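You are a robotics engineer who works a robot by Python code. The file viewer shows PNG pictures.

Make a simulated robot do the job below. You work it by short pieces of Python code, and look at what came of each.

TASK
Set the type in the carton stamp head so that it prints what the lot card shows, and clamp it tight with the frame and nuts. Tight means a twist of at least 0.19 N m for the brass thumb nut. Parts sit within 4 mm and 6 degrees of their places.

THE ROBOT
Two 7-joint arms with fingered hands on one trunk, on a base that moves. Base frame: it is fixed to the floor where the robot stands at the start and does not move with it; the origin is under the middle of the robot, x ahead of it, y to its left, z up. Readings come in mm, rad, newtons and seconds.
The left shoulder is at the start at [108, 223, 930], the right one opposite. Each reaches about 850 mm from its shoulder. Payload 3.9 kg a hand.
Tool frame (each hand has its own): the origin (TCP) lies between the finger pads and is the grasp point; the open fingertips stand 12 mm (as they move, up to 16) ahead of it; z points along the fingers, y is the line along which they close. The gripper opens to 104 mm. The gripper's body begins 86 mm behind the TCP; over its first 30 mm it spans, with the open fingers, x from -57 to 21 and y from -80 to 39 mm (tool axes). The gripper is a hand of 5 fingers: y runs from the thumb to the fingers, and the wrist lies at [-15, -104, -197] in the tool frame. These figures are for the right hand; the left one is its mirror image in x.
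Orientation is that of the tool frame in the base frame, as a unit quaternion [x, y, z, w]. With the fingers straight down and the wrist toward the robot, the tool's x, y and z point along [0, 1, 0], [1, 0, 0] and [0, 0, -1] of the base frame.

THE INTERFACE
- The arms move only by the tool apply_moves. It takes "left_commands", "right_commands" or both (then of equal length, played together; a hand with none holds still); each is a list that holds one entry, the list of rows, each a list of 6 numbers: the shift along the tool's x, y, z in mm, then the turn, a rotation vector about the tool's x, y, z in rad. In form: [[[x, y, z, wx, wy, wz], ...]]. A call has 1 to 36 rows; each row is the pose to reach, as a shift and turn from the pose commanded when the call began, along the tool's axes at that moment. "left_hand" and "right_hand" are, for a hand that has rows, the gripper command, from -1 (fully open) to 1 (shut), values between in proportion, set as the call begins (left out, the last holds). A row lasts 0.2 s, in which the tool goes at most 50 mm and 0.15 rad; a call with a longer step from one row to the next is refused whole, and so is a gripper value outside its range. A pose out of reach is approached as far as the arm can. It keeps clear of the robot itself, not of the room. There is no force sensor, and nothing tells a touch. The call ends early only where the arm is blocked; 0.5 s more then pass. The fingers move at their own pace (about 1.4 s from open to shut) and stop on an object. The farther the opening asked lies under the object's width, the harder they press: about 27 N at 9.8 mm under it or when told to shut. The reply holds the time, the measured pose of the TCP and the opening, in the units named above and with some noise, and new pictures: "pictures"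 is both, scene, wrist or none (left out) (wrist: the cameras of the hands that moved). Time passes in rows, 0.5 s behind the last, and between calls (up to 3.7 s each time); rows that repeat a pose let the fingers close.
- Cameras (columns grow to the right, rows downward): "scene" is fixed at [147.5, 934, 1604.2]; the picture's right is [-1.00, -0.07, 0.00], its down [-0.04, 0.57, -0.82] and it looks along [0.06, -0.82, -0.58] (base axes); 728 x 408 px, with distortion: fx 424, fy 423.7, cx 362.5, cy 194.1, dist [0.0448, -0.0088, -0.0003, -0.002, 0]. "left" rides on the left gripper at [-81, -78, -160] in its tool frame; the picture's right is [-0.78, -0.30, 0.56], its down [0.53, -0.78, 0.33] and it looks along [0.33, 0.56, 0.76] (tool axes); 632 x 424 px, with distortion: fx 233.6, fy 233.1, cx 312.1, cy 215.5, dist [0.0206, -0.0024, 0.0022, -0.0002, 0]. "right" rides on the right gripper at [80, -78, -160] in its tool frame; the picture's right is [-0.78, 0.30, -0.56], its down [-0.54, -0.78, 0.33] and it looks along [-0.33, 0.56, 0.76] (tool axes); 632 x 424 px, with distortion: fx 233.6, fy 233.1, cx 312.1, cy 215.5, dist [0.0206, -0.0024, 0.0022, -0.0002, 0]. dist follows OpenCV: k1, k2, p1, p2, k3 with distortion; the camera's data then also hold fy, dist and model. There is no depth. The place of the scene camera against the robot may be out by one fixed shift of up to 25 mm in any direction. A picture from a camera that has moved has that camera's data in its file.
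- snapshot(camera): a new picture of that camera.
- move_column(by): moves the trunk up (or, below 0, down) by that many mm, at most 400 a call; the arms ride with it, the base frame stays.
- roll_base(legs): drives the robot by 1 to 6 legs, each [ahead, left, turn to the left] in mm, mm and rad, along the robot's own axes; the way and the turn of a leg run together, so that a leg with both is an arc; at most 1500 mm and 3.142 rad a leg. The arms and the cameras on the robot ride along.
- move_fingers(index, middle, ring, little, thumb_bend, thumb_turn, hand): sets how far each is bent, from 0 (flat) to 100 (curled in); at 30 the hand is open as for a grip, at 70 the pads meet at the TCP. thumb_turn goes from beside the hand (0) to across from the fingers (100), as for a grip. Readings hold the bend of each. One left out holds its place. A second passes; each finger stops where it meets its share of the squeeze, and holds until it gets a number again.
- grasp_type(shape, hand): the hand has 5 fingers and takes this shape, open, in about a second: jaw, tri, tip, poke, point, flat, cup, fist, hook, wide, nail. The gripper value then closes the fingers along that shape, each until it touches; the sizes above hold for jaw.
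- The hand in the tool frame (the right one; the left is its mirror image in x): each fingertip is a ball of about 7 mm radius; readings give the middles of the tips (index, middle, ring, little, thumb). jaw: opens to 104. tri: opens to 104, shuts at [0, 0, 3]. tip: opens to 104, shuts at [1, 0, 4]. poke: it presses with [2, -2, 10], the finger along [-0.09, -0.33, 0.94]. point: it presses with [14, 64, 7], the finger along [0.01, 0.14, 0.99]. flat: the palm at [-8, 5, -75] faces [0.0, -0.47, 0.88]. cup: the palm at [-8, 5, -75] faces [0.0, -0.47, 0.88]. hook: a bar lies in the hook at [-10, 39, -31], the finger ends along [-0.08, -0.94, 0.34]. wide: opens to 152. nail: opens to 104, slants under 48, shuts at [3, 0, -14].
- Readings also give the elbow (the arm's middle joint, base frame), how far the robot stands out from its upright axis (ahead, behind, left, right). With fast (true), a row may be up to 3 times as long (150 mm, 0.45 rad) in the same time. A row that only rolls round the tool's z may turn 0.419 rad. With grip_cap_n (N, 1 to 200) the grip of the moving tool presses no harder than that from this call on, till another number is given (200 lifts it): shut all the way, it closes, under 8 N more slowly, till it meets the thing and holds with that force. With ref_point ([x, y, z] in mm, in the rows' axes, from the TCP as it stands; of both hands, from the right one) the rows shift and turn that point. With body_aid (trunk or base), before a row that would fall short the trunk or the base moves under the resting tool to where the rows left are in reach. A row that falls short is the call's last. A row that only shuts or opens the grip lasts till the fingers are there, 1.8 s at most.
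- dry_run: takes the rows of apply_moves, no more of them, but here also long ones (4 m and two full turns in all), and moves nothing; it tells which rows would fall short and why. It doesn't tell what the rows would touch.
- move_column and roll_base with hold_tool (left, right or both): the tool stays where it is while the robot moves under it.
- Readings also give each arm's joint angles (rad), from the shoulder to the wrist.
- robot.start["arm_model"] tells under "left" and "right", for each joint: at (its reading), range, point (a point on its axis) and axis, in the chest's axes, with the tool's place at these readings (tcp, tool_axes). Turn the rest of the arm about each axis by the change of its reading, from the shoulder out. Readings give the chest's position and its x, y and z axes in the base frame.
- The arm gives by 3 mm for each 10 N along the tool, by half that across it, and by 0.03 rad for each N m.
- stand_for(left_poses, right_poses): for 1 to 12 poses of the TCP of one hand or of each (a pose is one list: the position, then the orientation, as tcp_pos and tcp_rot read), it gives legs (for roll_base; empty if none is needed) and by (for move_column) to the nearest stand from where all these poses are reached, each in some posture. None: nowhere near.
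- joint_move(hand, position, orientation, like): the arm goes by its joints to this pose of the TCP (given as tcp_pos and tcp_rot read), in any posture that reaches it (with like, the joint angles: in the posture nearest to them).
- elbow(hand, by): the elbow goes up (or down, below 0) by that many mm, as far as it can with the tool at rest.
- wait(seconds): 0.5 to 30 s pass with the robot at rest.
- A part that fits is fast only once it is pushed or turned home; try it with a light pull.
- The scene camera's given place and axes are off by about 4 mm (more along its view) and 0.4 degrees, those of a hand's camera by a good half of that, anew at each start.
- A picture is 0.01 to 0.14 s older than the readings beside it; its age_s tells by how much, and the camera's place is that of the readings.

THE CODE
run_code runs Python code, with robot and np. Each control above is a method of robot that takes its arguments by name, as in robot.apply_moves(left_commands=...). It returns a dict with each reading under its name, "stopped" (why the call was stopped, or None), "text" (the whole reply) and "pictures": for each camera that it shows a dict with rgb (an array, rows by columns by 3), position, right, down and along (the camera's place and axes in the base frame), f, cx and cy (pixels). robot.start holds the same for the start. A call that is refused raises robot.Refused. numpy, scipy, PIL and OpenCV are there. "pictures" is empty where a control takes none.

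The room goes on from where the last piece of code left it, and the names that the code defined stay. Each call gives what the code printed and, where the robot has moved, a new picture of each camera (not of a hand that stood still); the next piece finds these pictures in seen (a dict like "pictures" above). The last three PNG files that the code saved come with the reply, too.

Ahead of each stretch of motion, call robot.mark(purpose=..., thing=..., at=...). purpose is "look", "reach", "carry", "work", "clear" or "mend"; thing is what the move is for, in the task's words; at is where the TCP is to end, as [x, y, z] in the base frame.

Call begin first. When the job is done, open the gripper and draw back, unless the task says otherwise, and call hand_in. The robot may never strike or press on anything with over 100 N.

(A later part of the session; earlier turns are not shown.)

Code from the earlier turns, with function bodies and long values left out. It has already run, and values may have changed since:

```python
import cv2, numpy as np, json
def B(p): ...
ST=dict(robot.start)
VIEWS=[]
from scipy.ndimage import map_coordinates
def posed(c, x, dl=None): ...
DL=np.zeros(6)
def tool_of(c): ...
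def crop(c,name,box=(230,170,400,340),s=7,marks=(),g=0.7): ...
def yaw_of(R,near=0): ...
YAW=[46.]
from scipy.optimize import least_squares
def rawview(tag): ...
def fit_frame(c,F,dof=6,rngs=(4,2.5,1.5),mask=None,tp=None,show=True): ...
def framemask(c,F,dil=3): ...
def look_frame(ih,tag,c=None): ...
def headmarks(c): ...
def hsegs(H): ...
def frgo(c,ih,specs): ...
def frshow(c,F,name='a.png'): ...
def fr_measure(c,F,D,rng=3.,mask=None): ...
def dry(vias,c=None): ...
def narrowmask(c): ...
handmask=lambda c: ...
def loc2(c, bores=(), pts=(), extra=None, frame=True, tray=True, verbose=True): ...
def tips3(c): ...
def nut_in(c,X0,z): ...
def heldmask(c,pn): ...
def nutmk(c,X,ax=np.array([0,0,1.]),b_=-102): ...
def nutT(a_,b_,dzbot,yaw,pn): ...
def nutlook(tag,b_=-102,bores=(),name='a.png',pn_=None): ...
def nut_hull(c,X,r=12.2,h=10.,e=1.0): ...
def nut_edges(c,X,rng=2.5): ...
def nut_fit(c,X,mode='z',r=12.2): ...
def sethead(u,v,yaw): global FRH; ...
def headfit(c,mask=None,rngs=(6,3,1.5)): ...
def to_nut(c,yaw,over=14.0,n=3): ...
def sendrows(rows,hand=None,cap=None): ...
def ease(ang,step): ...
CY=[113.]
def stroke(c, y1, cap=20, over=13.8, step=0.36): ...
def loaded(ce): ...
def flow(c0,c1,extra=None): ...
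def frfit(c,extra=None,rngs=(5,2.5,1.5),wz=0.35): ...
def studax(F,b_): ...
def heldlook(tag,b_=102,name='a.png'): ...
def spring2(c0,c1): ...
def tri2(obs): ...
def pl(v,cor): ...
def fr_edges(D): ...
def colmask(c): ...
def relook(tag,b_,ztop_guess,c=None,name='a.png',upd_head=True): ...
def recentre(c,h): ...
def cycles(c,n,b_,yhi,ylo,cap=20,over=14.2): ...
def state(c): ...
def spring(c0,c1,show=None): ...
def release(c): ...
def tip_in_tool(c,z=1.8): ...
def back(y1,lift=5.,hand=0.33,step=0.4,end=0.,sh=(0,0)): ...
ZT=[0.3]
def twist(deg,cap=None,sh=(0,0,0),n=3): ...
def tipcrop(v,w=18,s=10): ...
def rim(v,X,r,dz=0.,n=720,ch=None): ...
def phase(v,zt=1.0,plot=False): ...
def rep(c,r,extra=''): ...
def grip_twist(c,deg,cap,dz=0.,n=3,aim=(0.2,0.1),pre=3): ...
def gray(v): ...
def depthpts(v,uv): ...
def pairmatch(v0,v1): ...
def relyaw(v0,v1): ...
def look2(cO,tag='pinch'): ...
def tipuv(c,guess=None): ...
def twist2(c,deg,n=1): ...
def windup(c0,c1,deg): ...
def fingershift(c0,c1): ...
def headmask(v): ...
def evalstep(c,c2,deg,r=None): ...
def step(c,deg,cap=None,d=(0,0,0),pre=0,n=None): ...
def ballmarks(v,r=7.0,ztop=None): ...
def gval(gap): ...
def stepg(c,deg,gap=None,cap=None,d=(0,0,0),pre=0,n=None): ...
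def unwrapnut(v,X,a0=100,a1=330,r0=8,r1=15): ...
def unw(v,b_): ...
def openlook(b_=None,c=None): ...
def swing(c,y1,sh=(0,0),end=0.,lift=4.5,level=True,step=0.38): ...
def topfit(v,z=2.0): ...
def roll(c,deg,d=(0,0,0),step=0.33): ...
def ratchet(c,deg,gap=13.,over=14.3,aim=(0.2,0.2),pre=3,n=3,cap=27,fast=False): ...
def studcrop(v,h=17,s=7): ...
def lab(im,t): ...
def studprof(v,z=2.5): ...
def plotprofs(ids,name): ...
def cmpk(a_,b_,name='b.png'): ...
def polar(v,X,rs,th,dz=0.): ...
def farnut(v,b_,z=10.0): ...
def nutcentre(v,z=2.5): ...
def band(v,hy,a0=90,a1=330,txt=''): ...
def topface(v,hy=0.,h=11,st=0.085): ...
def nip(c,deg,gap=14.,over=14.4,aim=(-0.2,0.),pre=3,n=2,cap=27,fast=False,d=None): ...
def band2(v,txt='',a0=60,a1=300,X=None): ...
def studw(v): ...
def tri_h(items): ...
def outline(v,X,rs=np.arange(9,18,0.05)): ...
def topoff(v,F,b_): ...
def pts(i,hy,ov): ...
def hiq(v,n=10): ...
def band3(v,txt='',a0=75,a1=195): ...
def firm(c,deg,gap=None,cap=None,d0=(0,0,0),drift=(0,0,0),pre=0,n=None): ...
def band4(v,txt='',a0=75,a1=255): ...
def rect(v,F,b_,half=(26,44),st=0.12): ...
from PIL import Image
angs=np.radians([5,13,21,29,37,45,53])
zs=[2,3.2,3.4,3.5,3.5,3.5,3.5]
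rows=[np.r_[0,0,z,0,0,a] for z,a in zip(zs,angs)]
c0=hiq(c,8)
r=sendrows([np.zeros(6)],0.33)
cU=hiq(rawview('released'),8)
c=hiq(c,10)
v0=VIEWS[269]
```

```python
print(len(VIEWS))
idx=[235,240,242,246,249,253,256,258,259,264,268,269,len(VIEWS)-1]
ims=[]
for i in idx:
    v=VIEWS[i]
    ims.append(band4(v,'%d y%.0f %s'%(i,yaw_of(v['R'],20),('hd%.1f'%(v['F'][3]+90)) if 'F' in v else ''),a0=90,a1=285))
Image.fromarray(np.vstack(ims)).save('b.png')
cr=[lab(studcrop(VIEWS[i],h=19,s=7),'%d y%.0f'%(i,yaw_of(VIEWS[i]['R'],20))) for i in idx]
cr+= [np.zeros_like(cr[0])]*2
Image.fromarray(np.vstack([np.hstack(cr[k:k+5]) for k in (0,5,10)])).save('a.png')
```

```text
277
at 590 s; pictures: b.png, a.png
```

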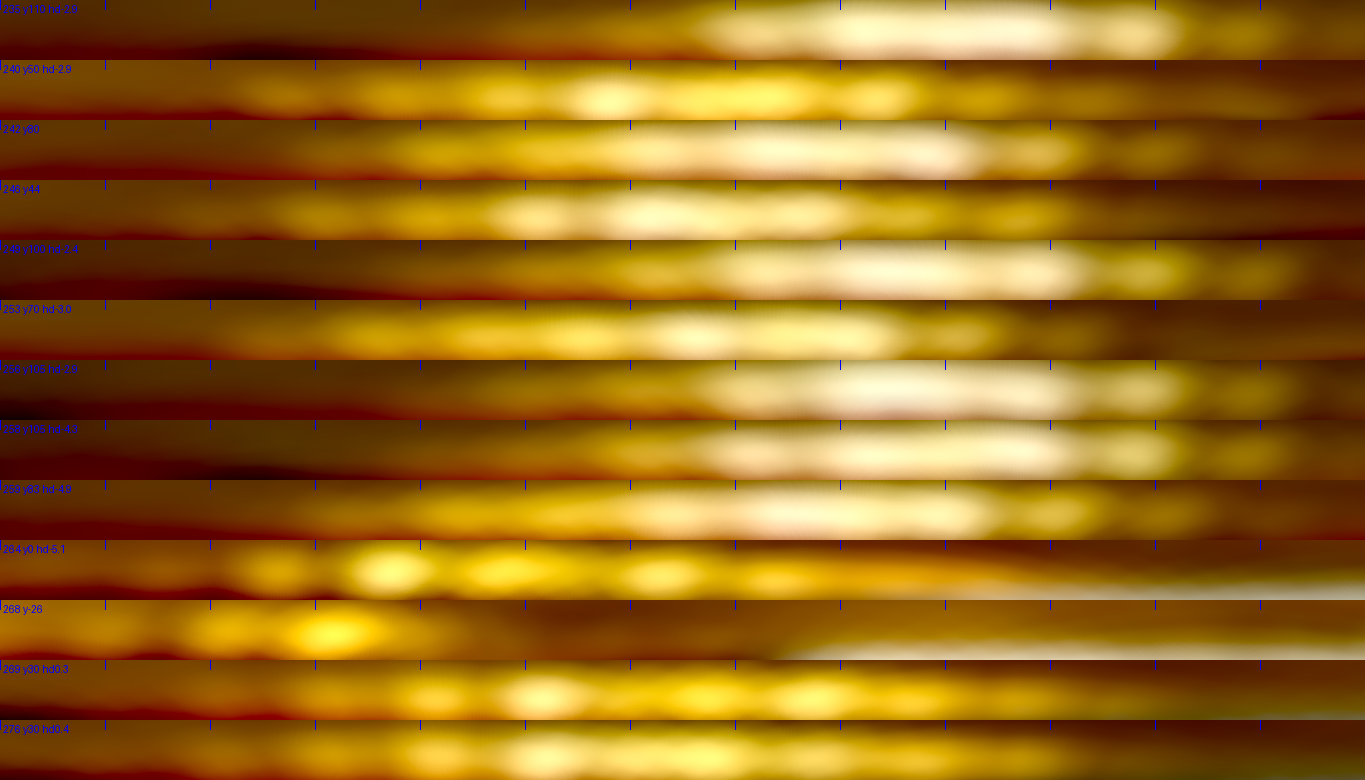

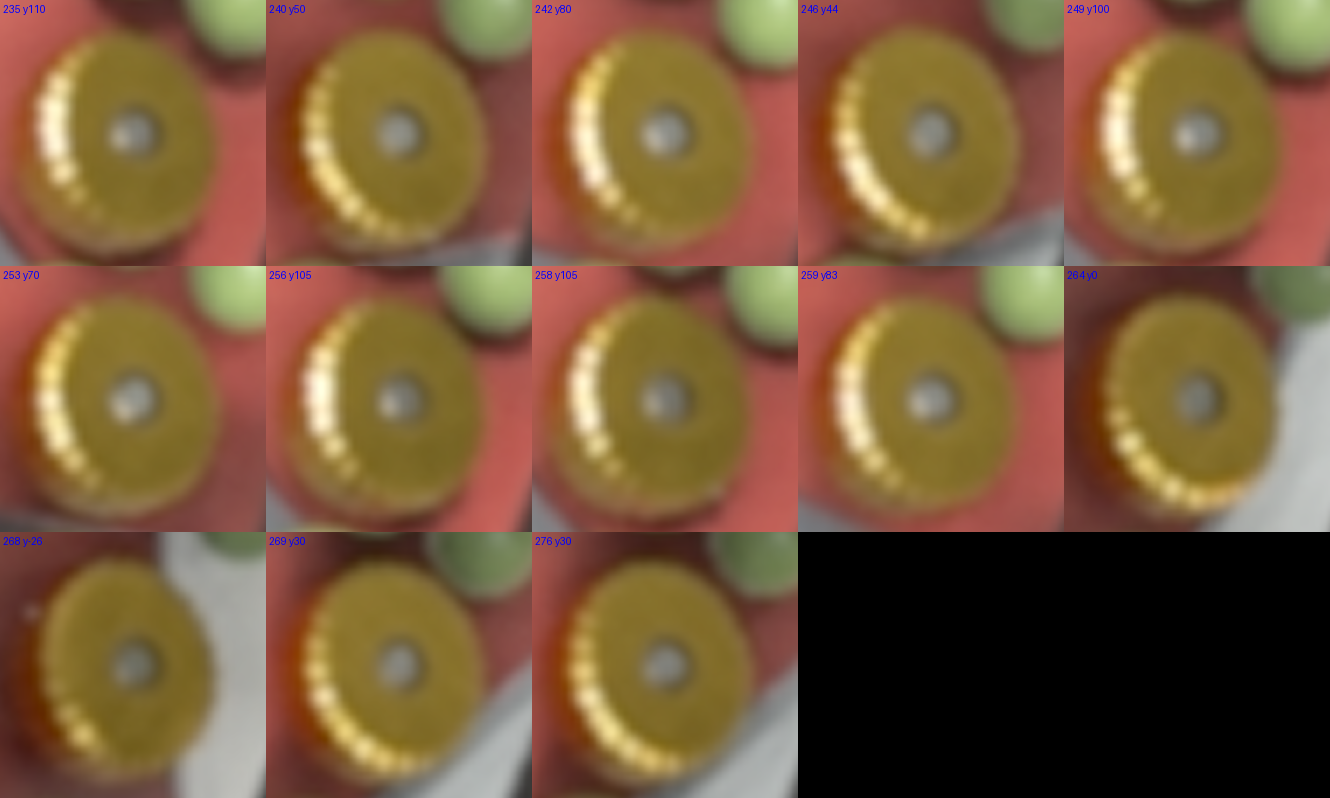

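```python
idx=[265,266,267,268,269,270,271,272,273,276]
ims=[]
for i in idx:
    v=VIEWS[i]
    ims.append(band4(v,'%d y%.0f %s'%(i,yaw_of(v['R'],20),v['tag']),a0=75,a1=255))
Image.fromarray(np.vstack(ims)).save('b.png')
cr=[lab(studcrop(VIEWS[i],h=19,s=7),'%d y%.0f'%(i,yaw_of(VIEWS[i]['R'],20))) for i in idx]
Image.fromarray(np.vstack([np.hstack(cr[k:k+5]) for k in (0,5)])).save('a.png')
```

```text
at 590 s; pictures: b.png, a.png
```

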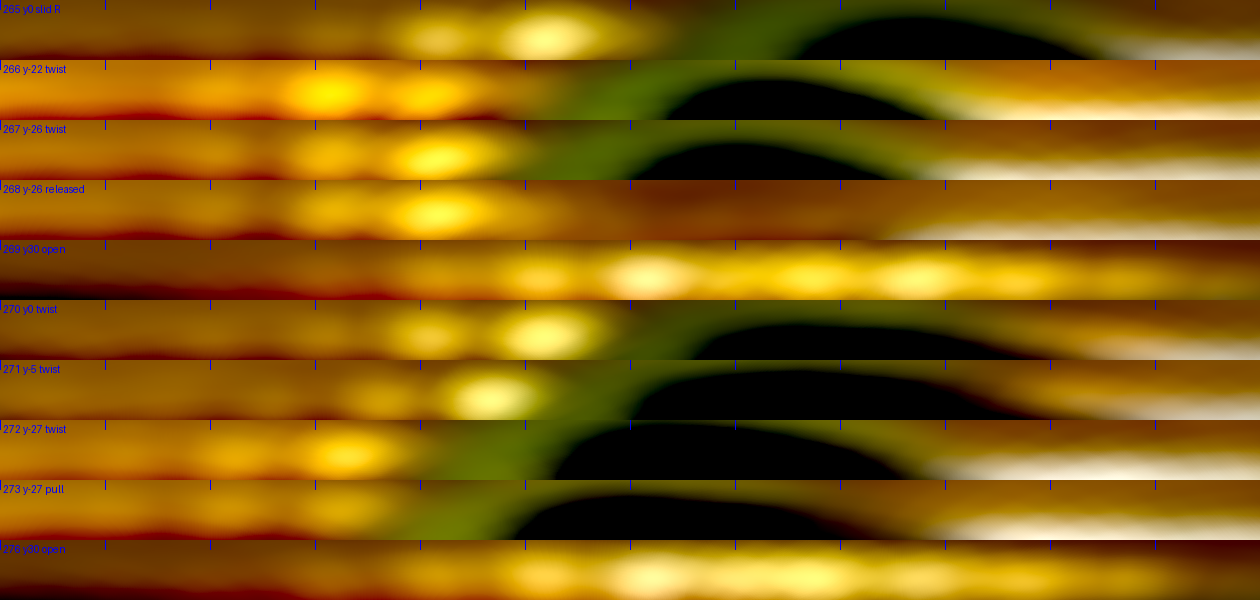

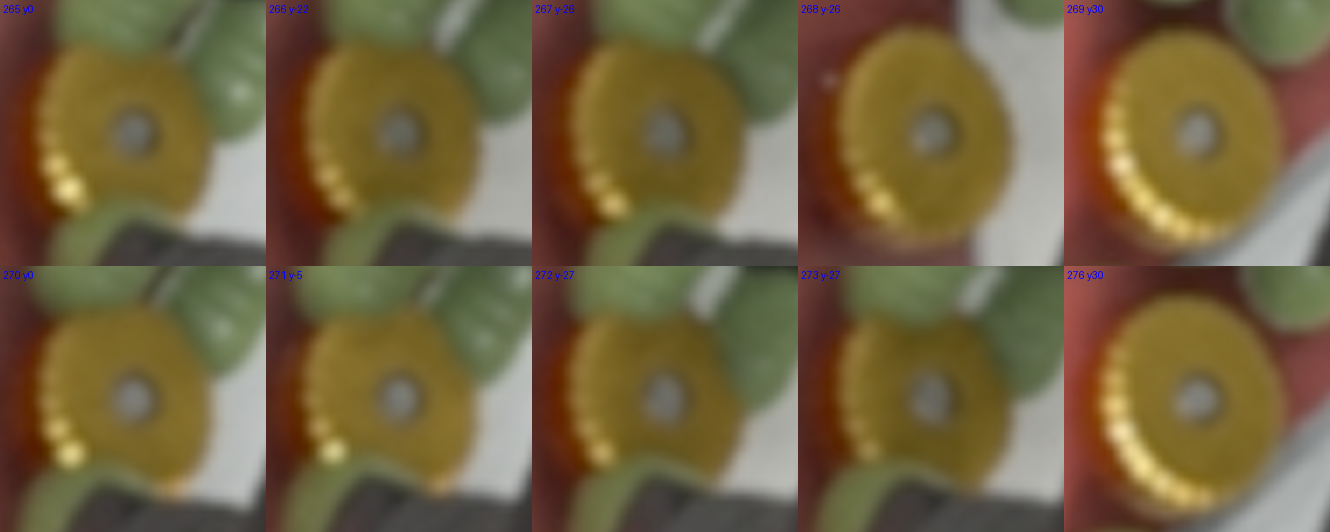

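```python
import linecache,re
ks=[k for k in linecache.cache if not k.endswith('.py') or 'piece' in k or 'code' in k]
print(len(ks),ks[:3],ks[-3:])
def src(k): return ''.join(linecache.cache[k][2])
pcs=[k for k in ks if 'robot' in src(k) or 'sendrows' in src(k) or 'firm' in src(k) or 'go(' in src(k) or True]
out=[]
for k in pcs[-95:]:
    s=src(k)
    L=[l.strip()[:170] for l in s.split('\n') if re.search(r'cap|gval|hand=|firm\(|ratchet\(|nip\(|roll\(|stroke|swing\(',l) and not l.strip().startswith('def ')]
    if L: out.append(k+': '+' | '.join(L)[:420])
print('\n'.join(out)[-15000:])
```

```text
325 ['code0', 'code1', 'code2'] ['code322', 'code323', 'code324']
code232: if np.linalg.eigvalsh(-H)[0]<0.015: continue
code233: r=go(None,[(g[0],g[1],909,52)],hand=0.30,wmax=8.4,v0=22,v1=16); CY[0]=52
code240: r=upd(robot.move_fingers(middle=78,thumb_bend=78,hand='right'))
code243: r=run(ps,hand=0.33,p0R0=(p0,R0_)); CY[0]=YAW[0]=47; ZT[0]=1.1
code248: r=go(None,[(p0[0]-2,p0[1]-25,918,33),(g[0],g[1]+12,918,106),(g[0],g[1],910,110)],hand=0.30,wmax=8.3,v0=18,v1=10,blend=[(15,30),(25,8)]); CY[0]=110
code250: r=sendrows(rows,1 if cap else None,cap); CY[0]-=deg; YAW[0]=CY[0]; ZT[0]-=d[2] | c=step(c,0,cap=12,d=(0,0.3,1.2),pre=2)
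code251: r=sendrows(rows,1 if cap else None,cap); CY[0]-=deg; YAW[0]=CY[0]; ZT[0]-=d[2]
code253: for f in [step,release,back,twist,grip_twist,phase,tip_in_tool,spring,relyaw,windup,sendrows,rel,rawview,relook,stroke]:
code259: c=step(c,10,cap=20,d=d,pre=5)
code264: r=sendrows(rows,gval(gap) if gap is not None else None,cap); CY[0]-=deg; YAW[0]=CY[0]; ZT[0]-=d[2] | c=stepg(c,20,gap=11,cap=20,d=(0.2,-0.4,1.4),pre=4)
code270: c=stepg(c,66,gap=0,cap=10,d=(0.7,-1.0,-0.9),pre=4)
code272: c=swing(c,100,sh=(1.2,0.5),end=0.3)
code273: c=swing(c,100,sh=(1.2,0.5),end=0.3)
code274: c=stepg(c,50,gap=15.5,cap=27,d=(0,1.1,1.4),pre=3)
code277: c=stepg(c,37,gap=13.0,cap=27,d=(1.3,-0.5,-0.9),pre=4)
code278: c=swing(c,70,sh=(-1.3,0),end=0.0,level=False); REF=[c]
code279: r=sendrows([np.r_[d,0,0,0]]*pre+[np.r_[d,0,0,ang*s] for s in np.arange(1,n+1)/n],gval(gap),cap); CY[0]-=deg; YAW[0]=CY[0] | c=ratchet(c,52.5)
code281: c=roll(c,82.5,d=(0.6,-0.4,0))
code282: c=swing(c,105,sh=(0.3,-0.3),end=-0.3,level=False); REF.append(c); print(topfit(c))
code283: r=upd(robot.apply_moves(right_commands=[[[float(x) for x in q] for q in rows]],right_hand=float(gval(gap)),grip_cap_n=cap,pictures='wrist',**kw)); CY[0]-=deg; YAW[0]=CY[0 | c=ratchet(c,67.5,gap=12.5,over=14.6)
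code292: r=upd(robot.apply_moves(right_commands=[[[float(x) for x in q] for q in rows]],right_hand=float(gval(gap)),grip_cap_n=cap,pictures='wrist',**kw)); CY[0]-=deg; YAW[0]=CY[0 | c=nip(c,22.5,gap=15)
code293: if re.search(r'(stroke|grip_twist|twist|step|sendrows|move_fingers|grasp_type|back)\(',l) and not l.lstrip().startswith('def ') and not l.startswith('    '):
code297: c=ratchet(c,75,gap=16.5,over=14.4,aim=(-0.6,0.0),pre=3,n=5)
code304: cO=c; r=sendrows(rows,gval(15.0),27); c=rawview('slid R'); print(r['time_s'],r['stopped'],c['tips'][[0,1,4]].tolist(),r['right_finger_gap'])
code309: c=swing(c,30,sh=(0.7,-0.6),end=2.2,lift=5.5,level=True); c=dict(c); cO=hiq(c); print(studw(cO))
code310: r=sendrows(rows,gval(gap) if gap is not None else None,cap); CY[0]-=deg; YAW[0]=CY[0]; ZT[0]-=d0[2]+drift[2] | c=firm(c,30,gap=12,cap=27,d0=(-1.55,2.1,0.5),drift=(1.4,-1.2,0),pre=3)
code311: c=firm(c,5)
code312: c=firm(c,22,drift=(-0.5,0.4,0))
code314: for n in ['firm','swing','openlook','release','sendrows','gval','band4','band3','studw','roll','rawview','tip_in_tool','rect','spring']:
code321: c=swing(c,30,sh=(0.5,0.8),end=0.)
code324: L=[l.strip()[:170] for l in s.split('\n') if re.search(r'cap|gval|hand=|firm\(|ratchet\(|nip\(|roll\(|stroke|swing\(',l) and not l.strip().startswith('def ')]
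at 590 s; pictures: none, as the robot has not moved
```

```python
out=[]
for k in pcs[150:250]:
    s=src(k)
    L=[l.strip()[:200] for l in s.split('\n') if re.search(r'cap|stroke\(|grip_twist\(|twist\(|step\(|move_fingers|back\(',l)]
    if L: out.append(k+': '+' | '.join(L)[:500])
print('\n'.join(out)[-15000:])
```

```text
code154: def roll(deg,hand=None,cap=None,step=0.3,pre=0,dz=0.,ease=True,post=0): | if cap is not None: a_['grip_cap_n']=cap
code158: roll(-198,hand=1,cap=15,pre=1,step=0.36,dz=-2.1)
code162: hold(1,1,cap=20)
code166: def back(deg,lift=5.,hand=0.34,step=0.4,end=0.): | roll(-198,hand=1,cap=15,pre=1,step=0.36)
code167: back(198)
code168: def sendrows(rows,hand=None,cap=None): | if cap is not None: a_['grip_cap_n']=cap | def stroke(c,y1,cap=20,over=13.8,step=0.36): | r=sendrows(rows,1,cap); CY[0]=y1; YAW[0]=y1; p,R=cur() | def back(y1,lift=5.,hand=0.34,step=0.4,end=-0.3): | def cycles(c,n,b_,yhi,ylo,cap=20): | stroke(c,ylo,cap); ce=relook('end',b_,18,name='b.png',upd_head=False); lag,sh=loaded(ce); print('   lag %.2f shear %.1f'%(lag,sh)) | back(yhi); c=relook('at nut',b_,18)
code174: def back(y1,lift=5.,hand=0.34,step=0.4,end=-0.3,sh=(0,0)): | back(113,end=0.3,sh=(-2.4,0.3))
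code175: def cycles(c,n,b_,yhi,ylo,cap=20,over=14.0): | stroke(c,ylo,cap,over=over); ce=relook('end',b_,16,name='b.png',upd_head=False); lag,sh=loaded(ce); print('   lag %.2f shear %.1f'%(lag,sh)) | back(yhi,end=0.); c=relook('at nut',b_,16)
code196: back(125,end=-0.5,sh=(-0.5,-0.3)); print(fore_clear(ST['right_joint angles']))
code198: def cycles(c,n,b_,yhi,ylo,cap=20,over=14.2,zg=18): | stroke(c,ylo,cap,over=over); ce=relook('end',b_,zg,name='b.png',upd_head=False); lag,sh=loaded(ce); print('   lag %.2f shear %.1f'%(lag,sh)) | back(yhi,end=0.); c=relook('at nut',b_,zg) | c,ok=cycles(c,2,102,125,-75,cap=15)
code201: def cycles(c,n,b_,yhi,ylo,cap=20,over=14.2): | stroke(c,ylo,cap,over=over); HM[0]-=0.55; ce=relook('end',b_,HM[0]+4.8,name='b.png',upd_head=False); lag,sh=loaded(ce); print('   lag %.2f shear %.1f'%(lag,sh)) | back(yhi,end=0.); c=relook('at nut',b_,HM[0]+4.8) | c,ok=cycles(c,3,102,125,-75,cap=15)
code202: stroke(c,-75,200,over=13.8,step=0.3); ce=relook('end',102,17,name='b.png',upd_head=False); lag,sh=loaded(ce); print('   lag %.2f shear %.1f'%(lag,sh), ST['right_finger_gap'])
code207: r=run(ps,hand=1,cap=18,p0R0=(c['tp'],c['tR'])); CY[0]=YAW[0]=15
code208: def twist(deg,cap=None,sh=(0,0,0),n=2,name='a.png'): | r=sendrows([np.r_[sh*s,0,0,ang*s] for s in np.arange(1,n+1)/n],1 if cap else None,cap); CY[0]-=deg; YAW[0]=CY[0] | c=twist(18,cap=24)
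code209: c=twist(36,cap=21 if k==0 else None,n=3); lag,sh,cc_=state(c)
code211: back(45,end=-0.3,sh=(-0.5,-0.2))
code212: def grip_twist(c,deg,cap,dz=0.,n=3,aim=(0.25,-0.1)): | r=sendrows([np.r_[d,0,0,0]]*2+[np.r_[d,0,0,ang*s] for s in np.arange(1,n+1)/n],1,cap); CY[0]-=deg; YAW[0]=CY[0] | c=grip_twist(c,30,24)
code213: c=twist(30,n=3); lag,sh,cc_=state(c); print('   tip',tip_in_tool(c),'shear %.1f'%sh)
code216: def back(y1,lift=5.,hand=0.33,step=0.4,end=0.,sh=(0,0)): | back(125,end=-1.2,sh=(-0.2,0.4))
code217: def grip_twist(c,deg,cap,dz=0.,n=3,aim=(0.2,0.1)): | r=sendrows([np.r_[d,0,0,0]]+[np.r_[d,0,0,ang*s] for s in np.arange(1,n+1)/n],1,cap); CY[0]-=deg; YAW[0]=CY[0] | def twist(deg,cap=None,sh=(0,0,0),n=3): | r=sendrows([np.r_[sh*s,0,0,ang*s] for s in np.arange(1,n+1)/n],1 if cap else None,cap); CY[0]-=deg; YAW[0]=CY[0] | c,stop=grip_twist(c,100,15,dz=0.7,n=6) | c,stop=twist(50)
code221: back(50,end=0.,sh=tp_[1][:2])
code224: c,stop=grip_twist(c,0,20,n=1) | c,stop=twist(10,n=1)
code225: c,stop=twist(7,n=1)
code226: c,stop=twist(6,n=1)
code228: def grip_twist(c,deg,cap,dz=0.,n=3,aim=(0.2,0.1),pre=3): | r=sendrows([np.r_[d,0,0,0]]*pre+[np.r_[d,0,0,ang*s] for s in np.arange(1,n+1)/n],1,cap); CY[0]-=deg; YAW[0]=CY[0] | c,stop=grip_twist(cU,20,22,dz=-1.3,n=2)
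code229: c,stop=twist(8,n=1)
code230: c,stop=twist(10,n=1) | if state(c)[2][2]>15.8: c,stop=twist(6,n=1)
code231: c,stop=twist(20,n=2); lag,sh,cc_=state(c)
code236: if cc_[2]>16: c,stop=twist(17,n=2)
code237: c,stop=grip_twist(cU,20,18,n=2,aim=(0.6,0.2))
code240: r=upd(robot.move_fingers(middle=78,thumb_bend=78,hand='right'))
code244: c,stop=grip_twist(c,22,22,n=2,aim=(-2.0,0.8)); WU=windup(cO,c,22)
at 590 s; pictures: none, as the robot has not moved
```

```python
def sheet(idx,name,per=6,h=18,s=6):
    cr=[]
    for i in idx:
        v=VIEWS[i]
        try: cr.append(lab(studcrop(v,h=h,s=s),'%d y%.0f %s'%(i,yaw_of(v['R'],20),str(tuple(float(x) for x in studw(v))))))
        except Exception as e: print(i,e)
    while len(cr)%per: cr.append(np.zeros_like(cr[0]))
    Image.fromarray(np.vstack([np.hstack(cr[k:k+per]) for k in range(0,len(cr),per)])).save(name)
sheet([149,151,161,163,165,168,235,249,256,258,259,253],'a.png')
sheet([179,181,183,185,187,189,204,192,198,208,213,220,222,224,228,229,231,197],'b.png')
```

```text
at 590 s; pictures: a.png, b.png
```

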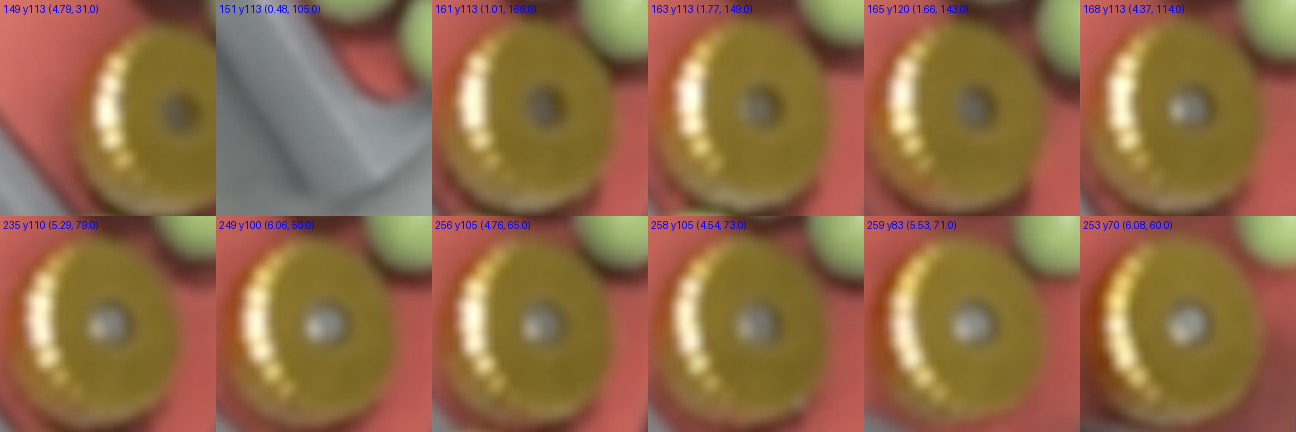

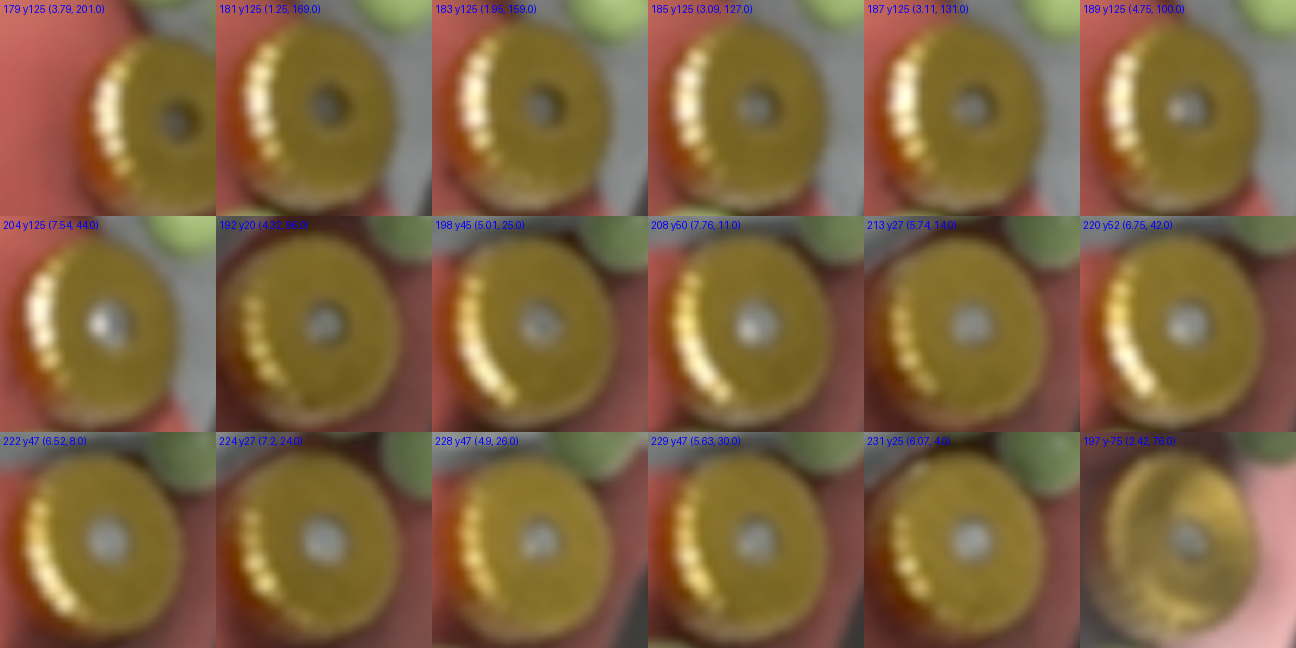

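```python
for i,v in enumerate(VIEWS):
    if i<146: continue
    T=v.get('tips')
    if T is None or 'head' in v['tag'] or 'lifted' in v['tag'] or 'hover' in v['tag']: continue
    T=T[[0,1,4]]; y=yaw_of(v['R'],20)
    print(i,v['tag'][:8],'%.2f'%y,'thx %.1f'%T[2,0],'sp %.0f'%((T[0,1]+T[1,1])/2-T[2,1]),end=' ; ' if i%2 else '\n')
print(); print(ST['text'] if 'text' in ST else ST.keys())
```

```text
146 on stud  110.29 thx 0.3 sp 31
147 turn R 10.30 thx -0.4 sp 31 ; 148 turn R -84.97 thx -0.4 sp 31
149 back R 113.39 thx -0.4 sp 50 ; 150 turn R -85.10 thx 0.8 sp 31
151 back R 113.16 thx -0.4 sp 50 ; 152 moved 113.16 thx -0.4 sp 50
161 at nut R 112.93 thx 0.0 sp 48 ; 162 end R -84.86 thx 0.4 sp 30
163 at nut R 113.04 thx 0.4 sp 50 ; 164 end -98.13 thx 0.6 sp 30
165 at nut 119.71 thx -0.7 sp 51 ; 166 end -97.65 thx -0.2 sp 31
167 now -97.65 thx -0.2 sp 31 ; 168 at nut 113.16 thx 0.1 sp 48
169 end -84.52 thx -2.4 sp 30 ; 170 released -84.97 thx -0.4 sp 54
172 at N2 75.84 thx -0.5 sp 51
173 grip N2 75.95 thx 0.1 sp 34 ; 175 on stud  115.91 thx 0.2 sp 30 ; 176 above st 116.02 thx 0.2 sp 30
177 on stud  116.02 thx 0.8 sp 31 ; 178 end L1 -75.32 thx -1.6 sp 31
179 at nut L 125.02 thx -0.5 sp 50 ; 180 end -75.21 thx 0.1 sp 31
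181 at nut 125.02 thx 0.2 sp 50 ; 182 end -75.32 thx -0.9 sp 31
183 at nut 125.14 thx 0.0 sp 49 ; 184 end -75.21 thx -1.1 sp 31
185 at nut 125.13 thx -0.5 sp 51 ; 186 end -75.32 thx -0.7 sp 30
187 at nut 124.91 thx -0.7 sp 49 ; 188 end -75.32 thx -0.1 sp 31
189 at nut 125.14 thx 0.2 sp 50 ; 190 end -75.44 thx -1.0 sp -1
192 at nut L 20.11 thx -0.2 sp 51
193 slid L 15.25 thx -0.2 sp 31 ; 194 twist -2.78 thx -0.2 sp 31
195 twist -39.12 thx -1.3 sp 31 ; 196 twist -74.98 thx -2.2 sp 30
197 released -75.09 thx -0.3 sp 51 ; 198 at nut L 45.07 thx -0.6 sp 49
199 twist 14.92 thx 0.0 sp 31 ; 200 twist -15.13 thx -1.2 sp 31
201 twist -44.93 thx -1.2 sp 31 ; 202 twist -75.09 thx 0.4 sp 28
203 released -75.09 thx -0.1 sp 50 ; 204 at nut L 125.02 thx -0.1 sp 50
205 twist 25.22 thx -2.6 sp 31 ; 206 twist -25.08 thx 3.6 sp 23
207 released -25.08 thx -1.2 sp 58 ; 208 at nut L 50.00 thx -1.6 sp 49
209 twist 50.26 thx -0.1 sp 39 ; 210 twist 40.02 thx -1.0 sp 31
211 twist 33.27 thx -3.5 sp 32 ; 212 twist 27.49 thx -5.1 sp 30
213 released 27.08 thx 2.1 sp 49 ; 214 twist 7.29 thx -3.4 sp 31
215 twist -0.96 thx -1.8 sp 32 ; 216 twist -10.76 thx -1.5 sp 32
217 twist -16.97 thx -1.5 sp 32 ; 218 twist -37.20 thx 9.5 sp 7
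220 at nut L 51.95 thx -0.7 sp 50
221 slid L 47.23 thx 1.4 sp 24 ; 222 released 47.23 thx -0.4 sp 53
223 twist 27.08 thx -3.3 sp 25 ; 224 released 27.17 thx -0.2 sp 49
225 offset o 27.08 thx -1.4 sp 48 ; 226 pinch 27.08 thx 0.9 sp 38
227 pinch 15.48 thx 0.5 sp 40 ; 228 at nut L 46.82 thx 0.1 sp 49
229 at nut L 46.82 thx 0.7 sp 50 ; 230 twist 24.65 thx -5.5 sp 21
231 released 24.81 thx 0.2 sp 52 ; 232 offset o 24.73 thx -0.5 sp 54
233 pinch 24.81 thx 5.3 sp 13 ; 235 at nut R 109.94 thx 0.5 sp 51 ; 236 twist 110.06 thx -0.3 sp 36
237 twist 90.17 thx -0.7 sp 28 ; 238 twist 70.18 thx -0.7 sp 28
239 twist 50.26 thx -1.4 sp 24 ; 240 released 50.36 thx -0.3 sp 51
241 twist 40.17 thx 7.2 sp 10 ; 242 recentre 79.98 thx 0.6 sp 51
243 twist 59.94 thx -0.7 sp 24 ; 244 twist 52.30 thx -1.6 sp 26
245 twist 44.24 thx -2.6 sp 27 ; 246 released 44.24 thx -0.4 sp 51
247 twist -22.05 thx -4.3 sp 25 ; 248 twist -28.93 thx -4.9 sp 23
249 open 100.32 thx 0.2 sp 50 ; 250 twist 50.20 thx -1.0 sp 34
251 twist 13.06 thx -6.3 sp 33 ; 252 twist -23.84 thx 2.3 sp 27
253 open 70.30 thx -0.3 sp 51 ; 254 twist 17.76 thx -2.2 sp 28
255 twist -65.23 thx -0.4 sp 29 ; 256 open 105.14 thx -0.3 sp 50
257 twist 37.54 thx -7.3 sp 17 ; 258 open 105.25 thx -0.4 sp 49
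259 open 82.71 thx -0.9 sp 50 ; 260 open 82.71 thx -0.9 sp 50
261 twist 7.77 thx -2.7 sp 31 ; 262 pull 7.77 thx -3.4 sp 34
263 twist 0.34 thx -3.5 sp 34 ; 264 released 0.27 thx 0.5 sp 51
265 slid R 0.18 thx -3.7 sp 26 ; 266 twist -22.20 thx -3.9 sp 29
267 twist -26.20 thx -3.6 sp 29 ; 268 released -26.35 thx 1.1 sp 50
269 open 30.34 thx 0.7 sp 51 ; 270 twist 0.02 thx -2.2 sp 30
271 twist -5.00 thx -0.7 sp 28 ; 272 twist -27.23 thx -3.1 sp 26
273 pull -26.97 thx -0.3 sp 28 ; 274 twist -80.02 thx -4.2 sp 28
275 released -80.02 thx 1.1 sp 54 ; 276 open 30.18 thx 0.5 sp 50

time_s: 0.0
left_tcp_pos: [493.3, 242.5, 1182.8]
left_tcp_rot: [0.708, 0.707, -0.001, -0.001]
left_finger_gap: 103.6
left_shape: jaw
left_bend: [30.0, 30.0, 30.0, 30.0, 30.0, 97.0]
left_fingertips: [[-6.5, 57.4, 2.6], [10.3, 58.9, 3.7], [28.0, 59.7, 0.4], [43.2, 57.3, -19.8], [0.1, -59.3, 1.6]]
left_joint angles: [2.782, 0.653, -1.286, 1.269, 1.618, -2.012, 0.649]
left_elbow: [281.8, 409.3, 1139.8]
right_tcp_pos: [480.5, -163.6, 1129.0]
right_tcp_rot: [0.707, 0.707, -0.001, 0.0]
right_finger_gap: 103.7
right_shape: jaw
right_bend: [30.0, 30.0, 30.0, 30.0, 30.0, 97.0]
right_fingertips: [[6.3, 58.1, 2.6], [-11.0, 58.3, 3.8], [-27.4, 59.1, -0.4], [-42.4, 56.9, -18.6], [0.2, -58.2, 2.5]]
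right_joint angles: [2.641, 0.599, -1.169, 1.543, 1.621, -2.012, 0.969]
right_elbow: [312.2, -392.3, 1119.3]
trunk travel left (down, up): [-75.0, 316.0]
robot x, y, heading: [-0.0, 1.9, 0.0]
stands out: [569.0, 452.0, 481.0, 470.0]
chest position: [71.3, 0.7, 942.3]
chest axes: [[0.9375, -0.0001, -0.3479], [0.0, 1.0, -0.0003], [0.3479, 0.0002, 0.9375]]
at 590 s; pictures: none, as the robot has not moved
```

```python
for i in [155,156,157,158,159,168,169,170,192,193,220,221,222,264,265,266,267,268,211,212,213]:
    v=VIEWS[i]; print(i,v['tag'],B(v['tcp']).round(1),'%.2f'%yaw_of(v['R'],20),B(v['R'][:,2]).round(4))
for a,b in [(157,158),(169,170),(212,213),(221,222),(223,224),(230,231),(239,240),(245,246),(263,264),(267,268),(196,197),(202,203),(206,207)]:
    va,vb=dict(VIEWS[a]),dict(VIEWS[b])
    for v in (va,vb):
        if 'tp' not in v: v.update(posed(v,np.zeros(6),DL)); v['tp'],v['tR']=tool_of(v)
    print(a,b,end=' '); 
    try: spring(va,vb)
    except Exception as e: print(e)
```

```text
155 at head [434.4 280.1 873.8] -5.26 [-0.003 -0.    -1.   ]
156 grip head [433.9 280.  873.6] -5.26 [-0.004 -0.002 -1.   ]
157 head back [452.5 248.4 873.7] 0.02 [-0.001 -0.004 -1.   ]
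158 head rel [454.1 246.8 874.2] 0.18 [-0.002 -0.003 -1.   ]
159 lifted [454.4 244.4 917.1] 0.18 [-0.002 -0.003 -1.   ]
168 at nut [447.9 147.6 895.3] 113.16 [ 0.004  0.001 -1.   ]
169 end [445.9 145.8 895.8] -84.52 [ 0.002 -0.008 -1.   ]
170 released [446.3 147.2 896. ] -84.97 [ 0.001 -0.004 -1.   ]
192 at nut L [437.6 354.6 897.7] 20.11 [-0.003 -0.001 -1.   ]
193 slid L [459.9 350.7 895.7] 15.25 [-0.004  0.009 -1.   ]
220 at nut L [447.6 348.8 895.9] 51.95 [ 0.006 -0.001 -1.   ]
221 slid L [456.7 346.9 895.4] 47.23 [ 0.006  0.001 -1.   ]
222 released [459.5 347.1 895.2] 47.23 [ 0.006 -0.001 -1.   ]
264 released [434.3 148.3 899.1] 0.27 [ 0.001 -0.013 -1.   ]
265 slid R [453.3 146.5 896.7] 0.18 [-0.002 -0.013 -1.   ]
266 twist [453.1 146.2 897. ] -22.20 [ 0.001 -0.016 -1.   ]
267 twist [452.9 146.5 896.9] -26.20 [-0.001 -0.017 -1.   ]
268 released [451.7 148.8 895.6] -26.35 [-0.002 -0.013 -1.   ]
211 twist [457.1 348.1 895.3] 33.27 [-0.002  0.005 -1.   ]
212 twist [456.9 348.2 895.4] 27.49 [-0.003  0.003 -1.   ]
213 released [459.6 347.8 896. ] 27.08 [-0.003  0.003 -1.   ]
157 158 n 263 near 52 turn deg (u,v,z) [-0.01   0.008  0.084] TCP shift [ 0.71 -1.28 -0.02] sd [0.01 0.01 0.01 0.04 0.06 0.05] mad 0.07 -> twist -0.05 N m
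169 170 n 198 near 17 turn deg (u,v,z) [ 0.137  0.011 -0.38 ] TCP shift [-0.66  1.11  0.21] sd [0.01 0.01 0.01 0.05 0.1  0.11] mad 0.11 -> twist 0.22 N m
212 213 n 227 near 3 turn deg (u,v,z) [-0.048 -0.084 -0.378] TCP shift [ 1.49 -0.45 -0.01] sd [0.01 0.01 0.01 0.07 0.11 0.07] mad 0.07 -> twist 0.22 N m
221 222 n 164 near 1 turn deg (u,v,z) [-0.02  -0.057 -0.015] TCP shift [1.05 0.06 0.72] sd [0.01 0.01 0.01 0.04 0.05 0.05] mad 0.08 -> twist 0.01 N m
223 224 n 240 near 4 turn deg (u,v,z) [ 0.006 -0.13   0.31 ] TCP shift [-0.34  1.35  1.08] sd [0.01 0.01 0.01 0.07 0.09 0.07] mad 0.06 -> twist -0.18 N m
230 231 n 234 near 4 turn deg (u,v,z) [ 0.106 -0.019  0.19 ] TCP shift [0.07 0.81 1.43] sd [0.01 0.01 0.01 0.06 0.07 0.07] mad 0.08 -> twist -0.11 N m
239 240 n 253 near 27 turn deg (u,v,z) [-0.049 -0.005  0.205] TCP shift [ 0.05  0.34 -0.09] sd [0.01 0.01 0.01 0.06 0.08 0.05] mad 0.03 -> twist -0.12 N m
245 246 n 250 near 28 turn deg (u,v,z) [-0.007  0.108  0.066] TCP shift [-0.43  0.79 -1.11] sd [0.01 0.01 0.02 0.08 0.12 0.08] mad 0.07 -> twist -0.04 N m
263 264 n 185 near 38 turn deg (u,v,z) [ 0.119 -0.069 -0.02 ] TCP shift [-0.33  0.75  1.  ] sd [0.01 0.01 0.01 0.06 0.05 0.06] mad 0.09 -> twist 0.01 N m
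267 268 n 177 near 55 turn deg (u,v,z) [ 0.222  0.007 -0.191] TCP shift [0.47 1.33 0.09] sd [0.01 0.01 0.01 0.04 0.04 0.06] mad 0.10 -> twist 0.11 N m
196 197 n 261 near 73 turn deg (u,v,z) [-0.095  0.105 -0.217] TCP shift [ 0.26  0.02 -0.1 ] sd [0.01 0.01 0.01 0.05 0.04 0.06] mad 0.14 -> twist 0.13 N m
202 203 n 257 near 71 turn deg (u,v,z) [ 0.001  0.032 -0.058] TCP shift [ 0.42 -0.21  0.18] sd [0.01 0.01 0.01 0.04 0.03 0.06] mad 0.17 -> twist 0.03 N m
206 207 n 283 near 62 turn deg (u,v,z) [-0.068 -0.067 -0.141] TCP shift [-0.33 -1.3   0.38] sd [0.01 0.01 0.01 0.03 0.04 0.06] mad 0.10 -> twist 0.08 N m
at 590 s; pictures: none, as the robot has not moved
```

```python
robot.mark(purpose='work',thing='brass thumb nut',at=[float(x) for x in c['tcp']])
cO=c; TR=[cO]
d=np.r_[c['n_'][:2]-[-0.9,0.2],0.1]; print(d)
r=sendrows([np.r_[d,0,0,0]]*6,gval(9),27); ZT[0]-=d[2]
def show(tag='twist'):
    v=hiq(rawview(tag),8); VIEWS[-1]=v; T=v['tips'][[0,1,4]]; n_=tip_in_tool(v,ZT[0])[1]; v['n_']=n_
    print('t',ST['time_s'],'cmd',CY[0],'B',B(v['tcp']).round(1),'tips',T.tolist(),'span %.1f'%((T[0,1]+T[1,1])/2-T[2,1]),'gap',ST['right_finger_gap'],'bend',ST['right_bend'],'nut',n_[:2].round(1),'lag %.2f'%(yaw_of(v['R'],CY[0])-CY[0]),studw(v),ST.get('stopped') or '')
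    TR.append(v); Image.fromarray(np.vstack([band4(w,'y%.0f'%yaw_of(w['R'],20)) for w in TR[-10:]])).save('b.png')
    Image.fromarray(np.hstack([crop(w,None,box=(265,205,345,305),s=7,g=.6) for w in TR[-2:]])).save('a.png'); return v
c=show('grip'); spring(cO,c)
```

```text
[1.42 0.72 0.1 ]
t 592.0 cmd 30 B [454.5 149.3 896.3] tips [[8.8, 13.4, 3.6], [-9.3, 12.5, 2.7], [-1.6, -13.2, 2.4]] span 26.1 gap 15.4 bend [66.0, 67.0, 100.0, 100.0, 63.0, 100.0] nut [-0.6  2.2] lag 0.09 (np.float64(3.82), 53) 
n 248 near 34 turn deg (u,v,z) [ 0.007  0.113 -0.134] TCP shift [-0.21  0.39 -1.41] sd [0.01 0.01 0.01 0.07 0.11 0.06] mad 0.04 -> twist 0.08 N m
at 592 s; pictures: scene, right, b.png, a.png
```

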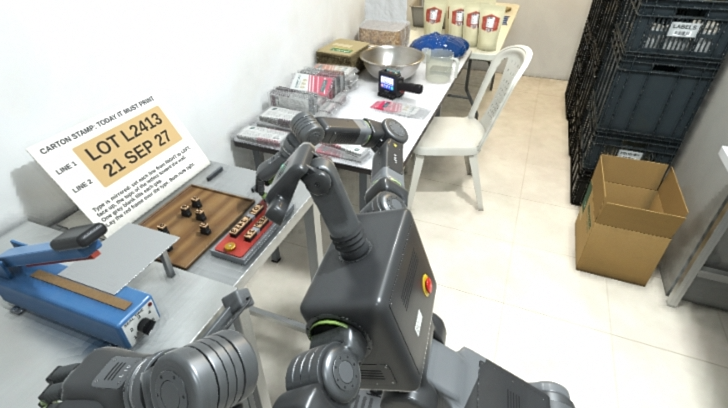

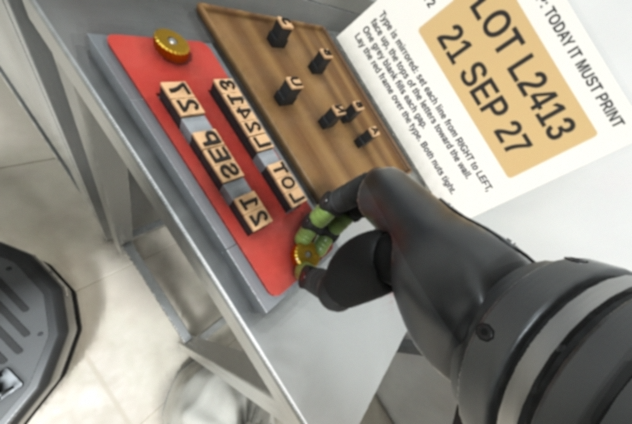

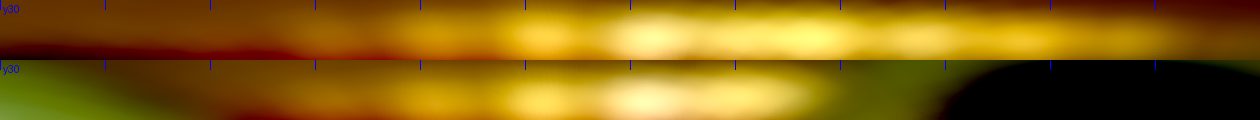

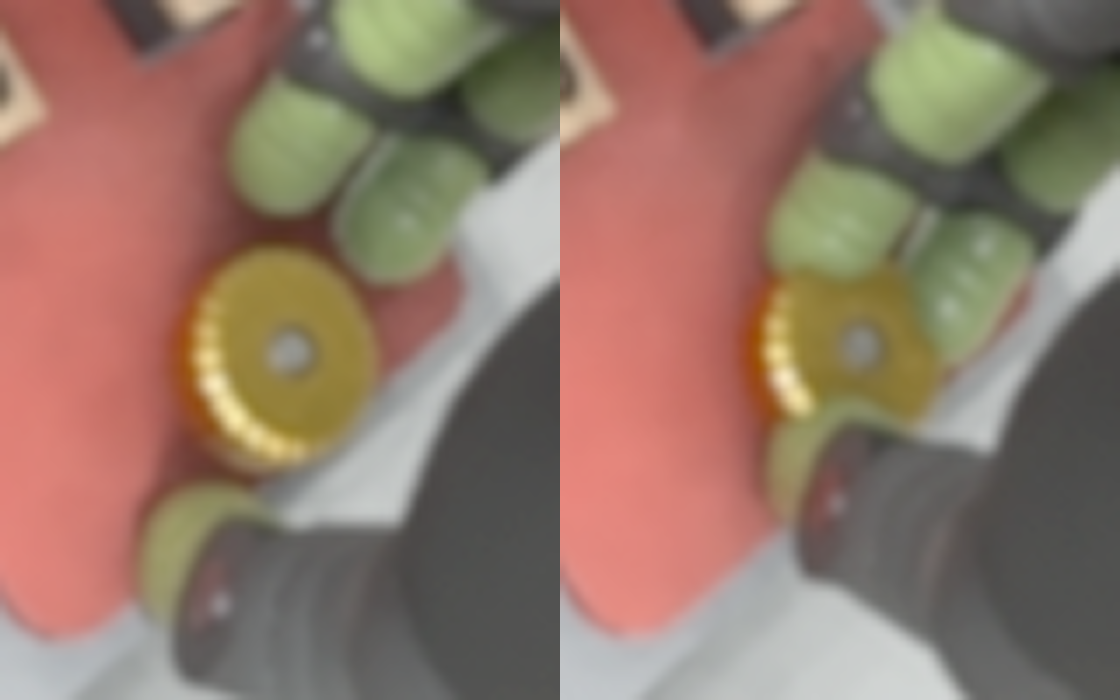

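```python
ZT[0]-=1.4
def tw(deg,d=(0,0,0),n=1):
    d=np.array(d,float); r=sendrows([np.r_[d*s,0,0,np.radians(deg)*s] for s in np.arange(1,n+1)/n]); CY[0]-=deg; YAW[0]=CY[0]; ZT[0]-=d[2]
    return show()
cG=c
c=tw(5)
```

```text
t 592.8 cmd 25 B [454.6 149.2 896.4] tips [[9.2, 10.2, 3.7], [-8.7, 12.4, 3.3], [-4.8, -12.0, 2.1]] span 23.3 gap 12.7 bend [67.0, 67.0, 100.0, 100.0, 64.0, 100.0] nut [0.2 1.5] lag 0.13 (np.float64(4.09), 38)
at 593 s; pictures: scene, right, b.png, a.png
```

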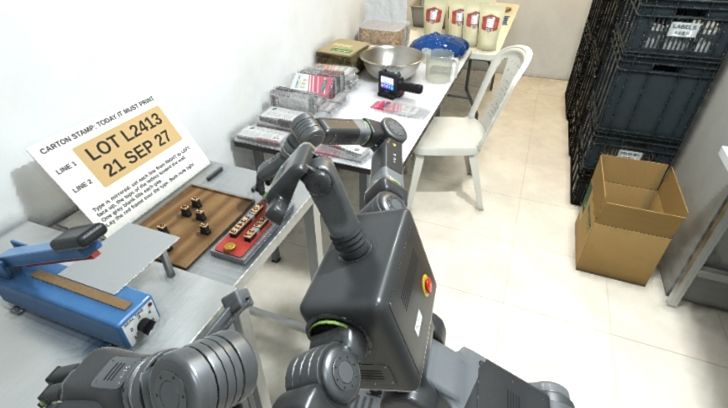

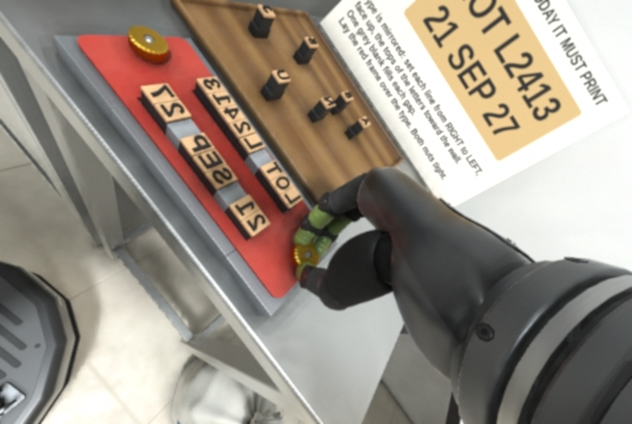

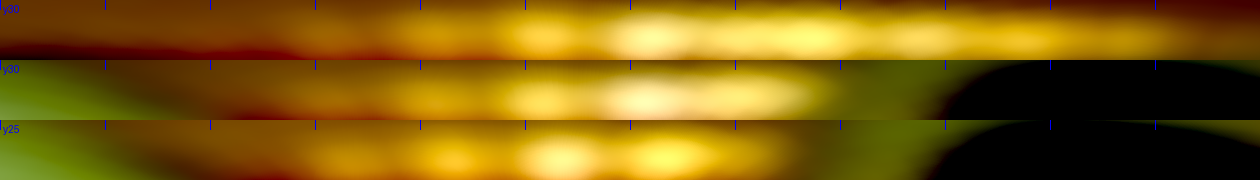

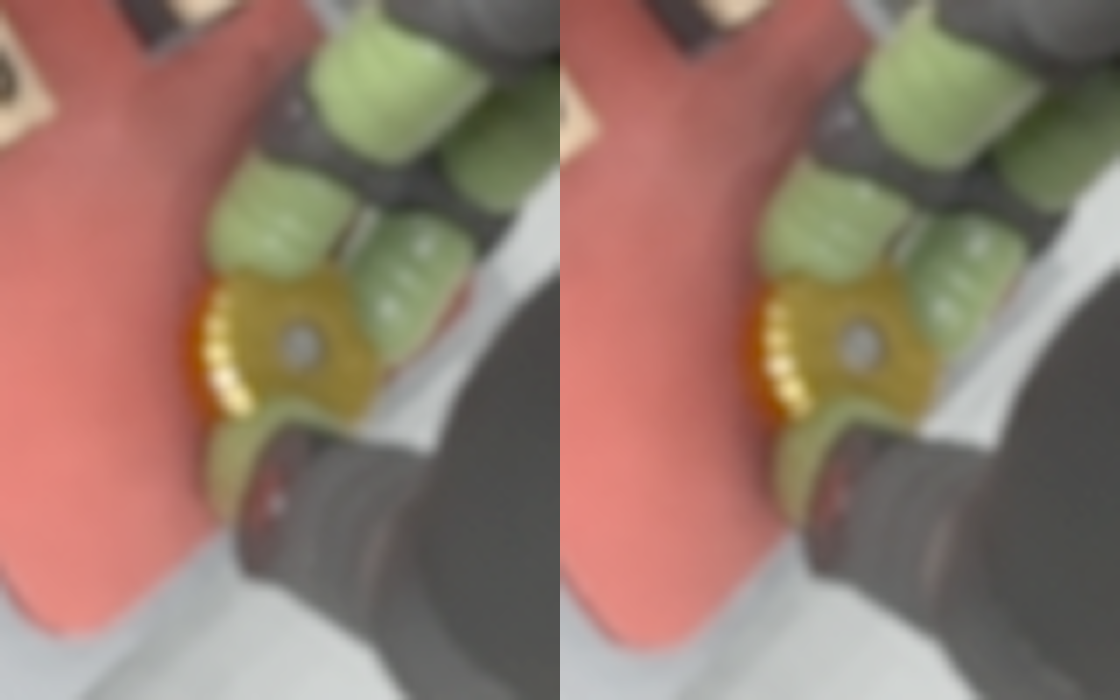

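```python
def patchshift(a,b,box):
    x0,y0,x1,y1=box; A=a['rgb'][y0:y1,x0:x1].astype(float); 
    g=(A[...,1]>A[...,0]*1.05)|(A.std(-1)<8)&(A.mean(-1)<90); g=cv2.dilate(g.astype(np.uint8),np.ones((2,2),np.uint8))>0
    yy,xx=np.mgrid[y0:y1,x0:x1]; Bm=b['rgb'].astype(float)
    def f(p): return np.concatenate([(map_coordinates(Bm[...,k],[yy[g]+p[1],xx[g]+p[0]],order=3)*p[2]-A[...,k][g]) for k in range(3)])
    s=least_squares(f,[0,0,1],loss='soft_l1',f_scale=4); J=1.19*np.array([[-.78,.30],[-.54,-.78]])
    return np.linalg.solve(J,s.x[:2]).round(2)
BOX=dict(index=(294,226,316,246),index2=(304,206,334,228),middle=(315,234,333,257),thumb=(294,262,322,290),hand=(365,165,420,215))
def flex(a,b): print({k:patchshift(a,b,bx).tolist() for k,bx in BOX.items()})
flex(cG,c)
print(windup(cG,c,5))
```

```text
{'index': [0.5, -1.29], 'index2': [0.93, -1.71], 'middle': [0.72, -0.64], 'thumb': [-0.8, 0.69], 'hand': [0.12, -1.15]}
      wind-up +0.20 deg (0.19 / 0.21)
0.20155831662819246
at 593 s; pictures: none, as the robot has not moved
```

```python
cp=c
c=tw(5)
flex(cp,c); flex(cG,c); windup(cp,c,5); windup(cG,c,10)
```

```text
t 593.5 cmd 20 B [454.5 149.4 896.6] tips [[8.8, 12.3, 2.5], [-8.7, 12.4, 3.3], [-4.8, -12.0, 2.1]] span 24.4 gap 12.8 bend [67.0, 66.0, 100.0, 100.0, 65.0, 100.0] nut [0.2 1.4] lag 0.35 (np.float64(4.18), 47) 
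{'index': [-0.05, 0.46], 'index2': [0.03, 0.38], 'middle': [0.22, 0.31], 'thumb': [0.01, -0.13], 'hand': [-0.12, -0.66]}
{'index': [0.36, -0.84], 'index2': [0.85, -1.34], 'middle': [0.93, -0.33], 'thumb': [-0.73, 0.54], 'hand': [-0.15, -1.8]}
      wind-up +0.32 deg (0.25 / 0.41)
      wind-up +0.47 deg (0.44 / 0.48)
at 594 s; pictures: scene, right, b.png, a.png
```

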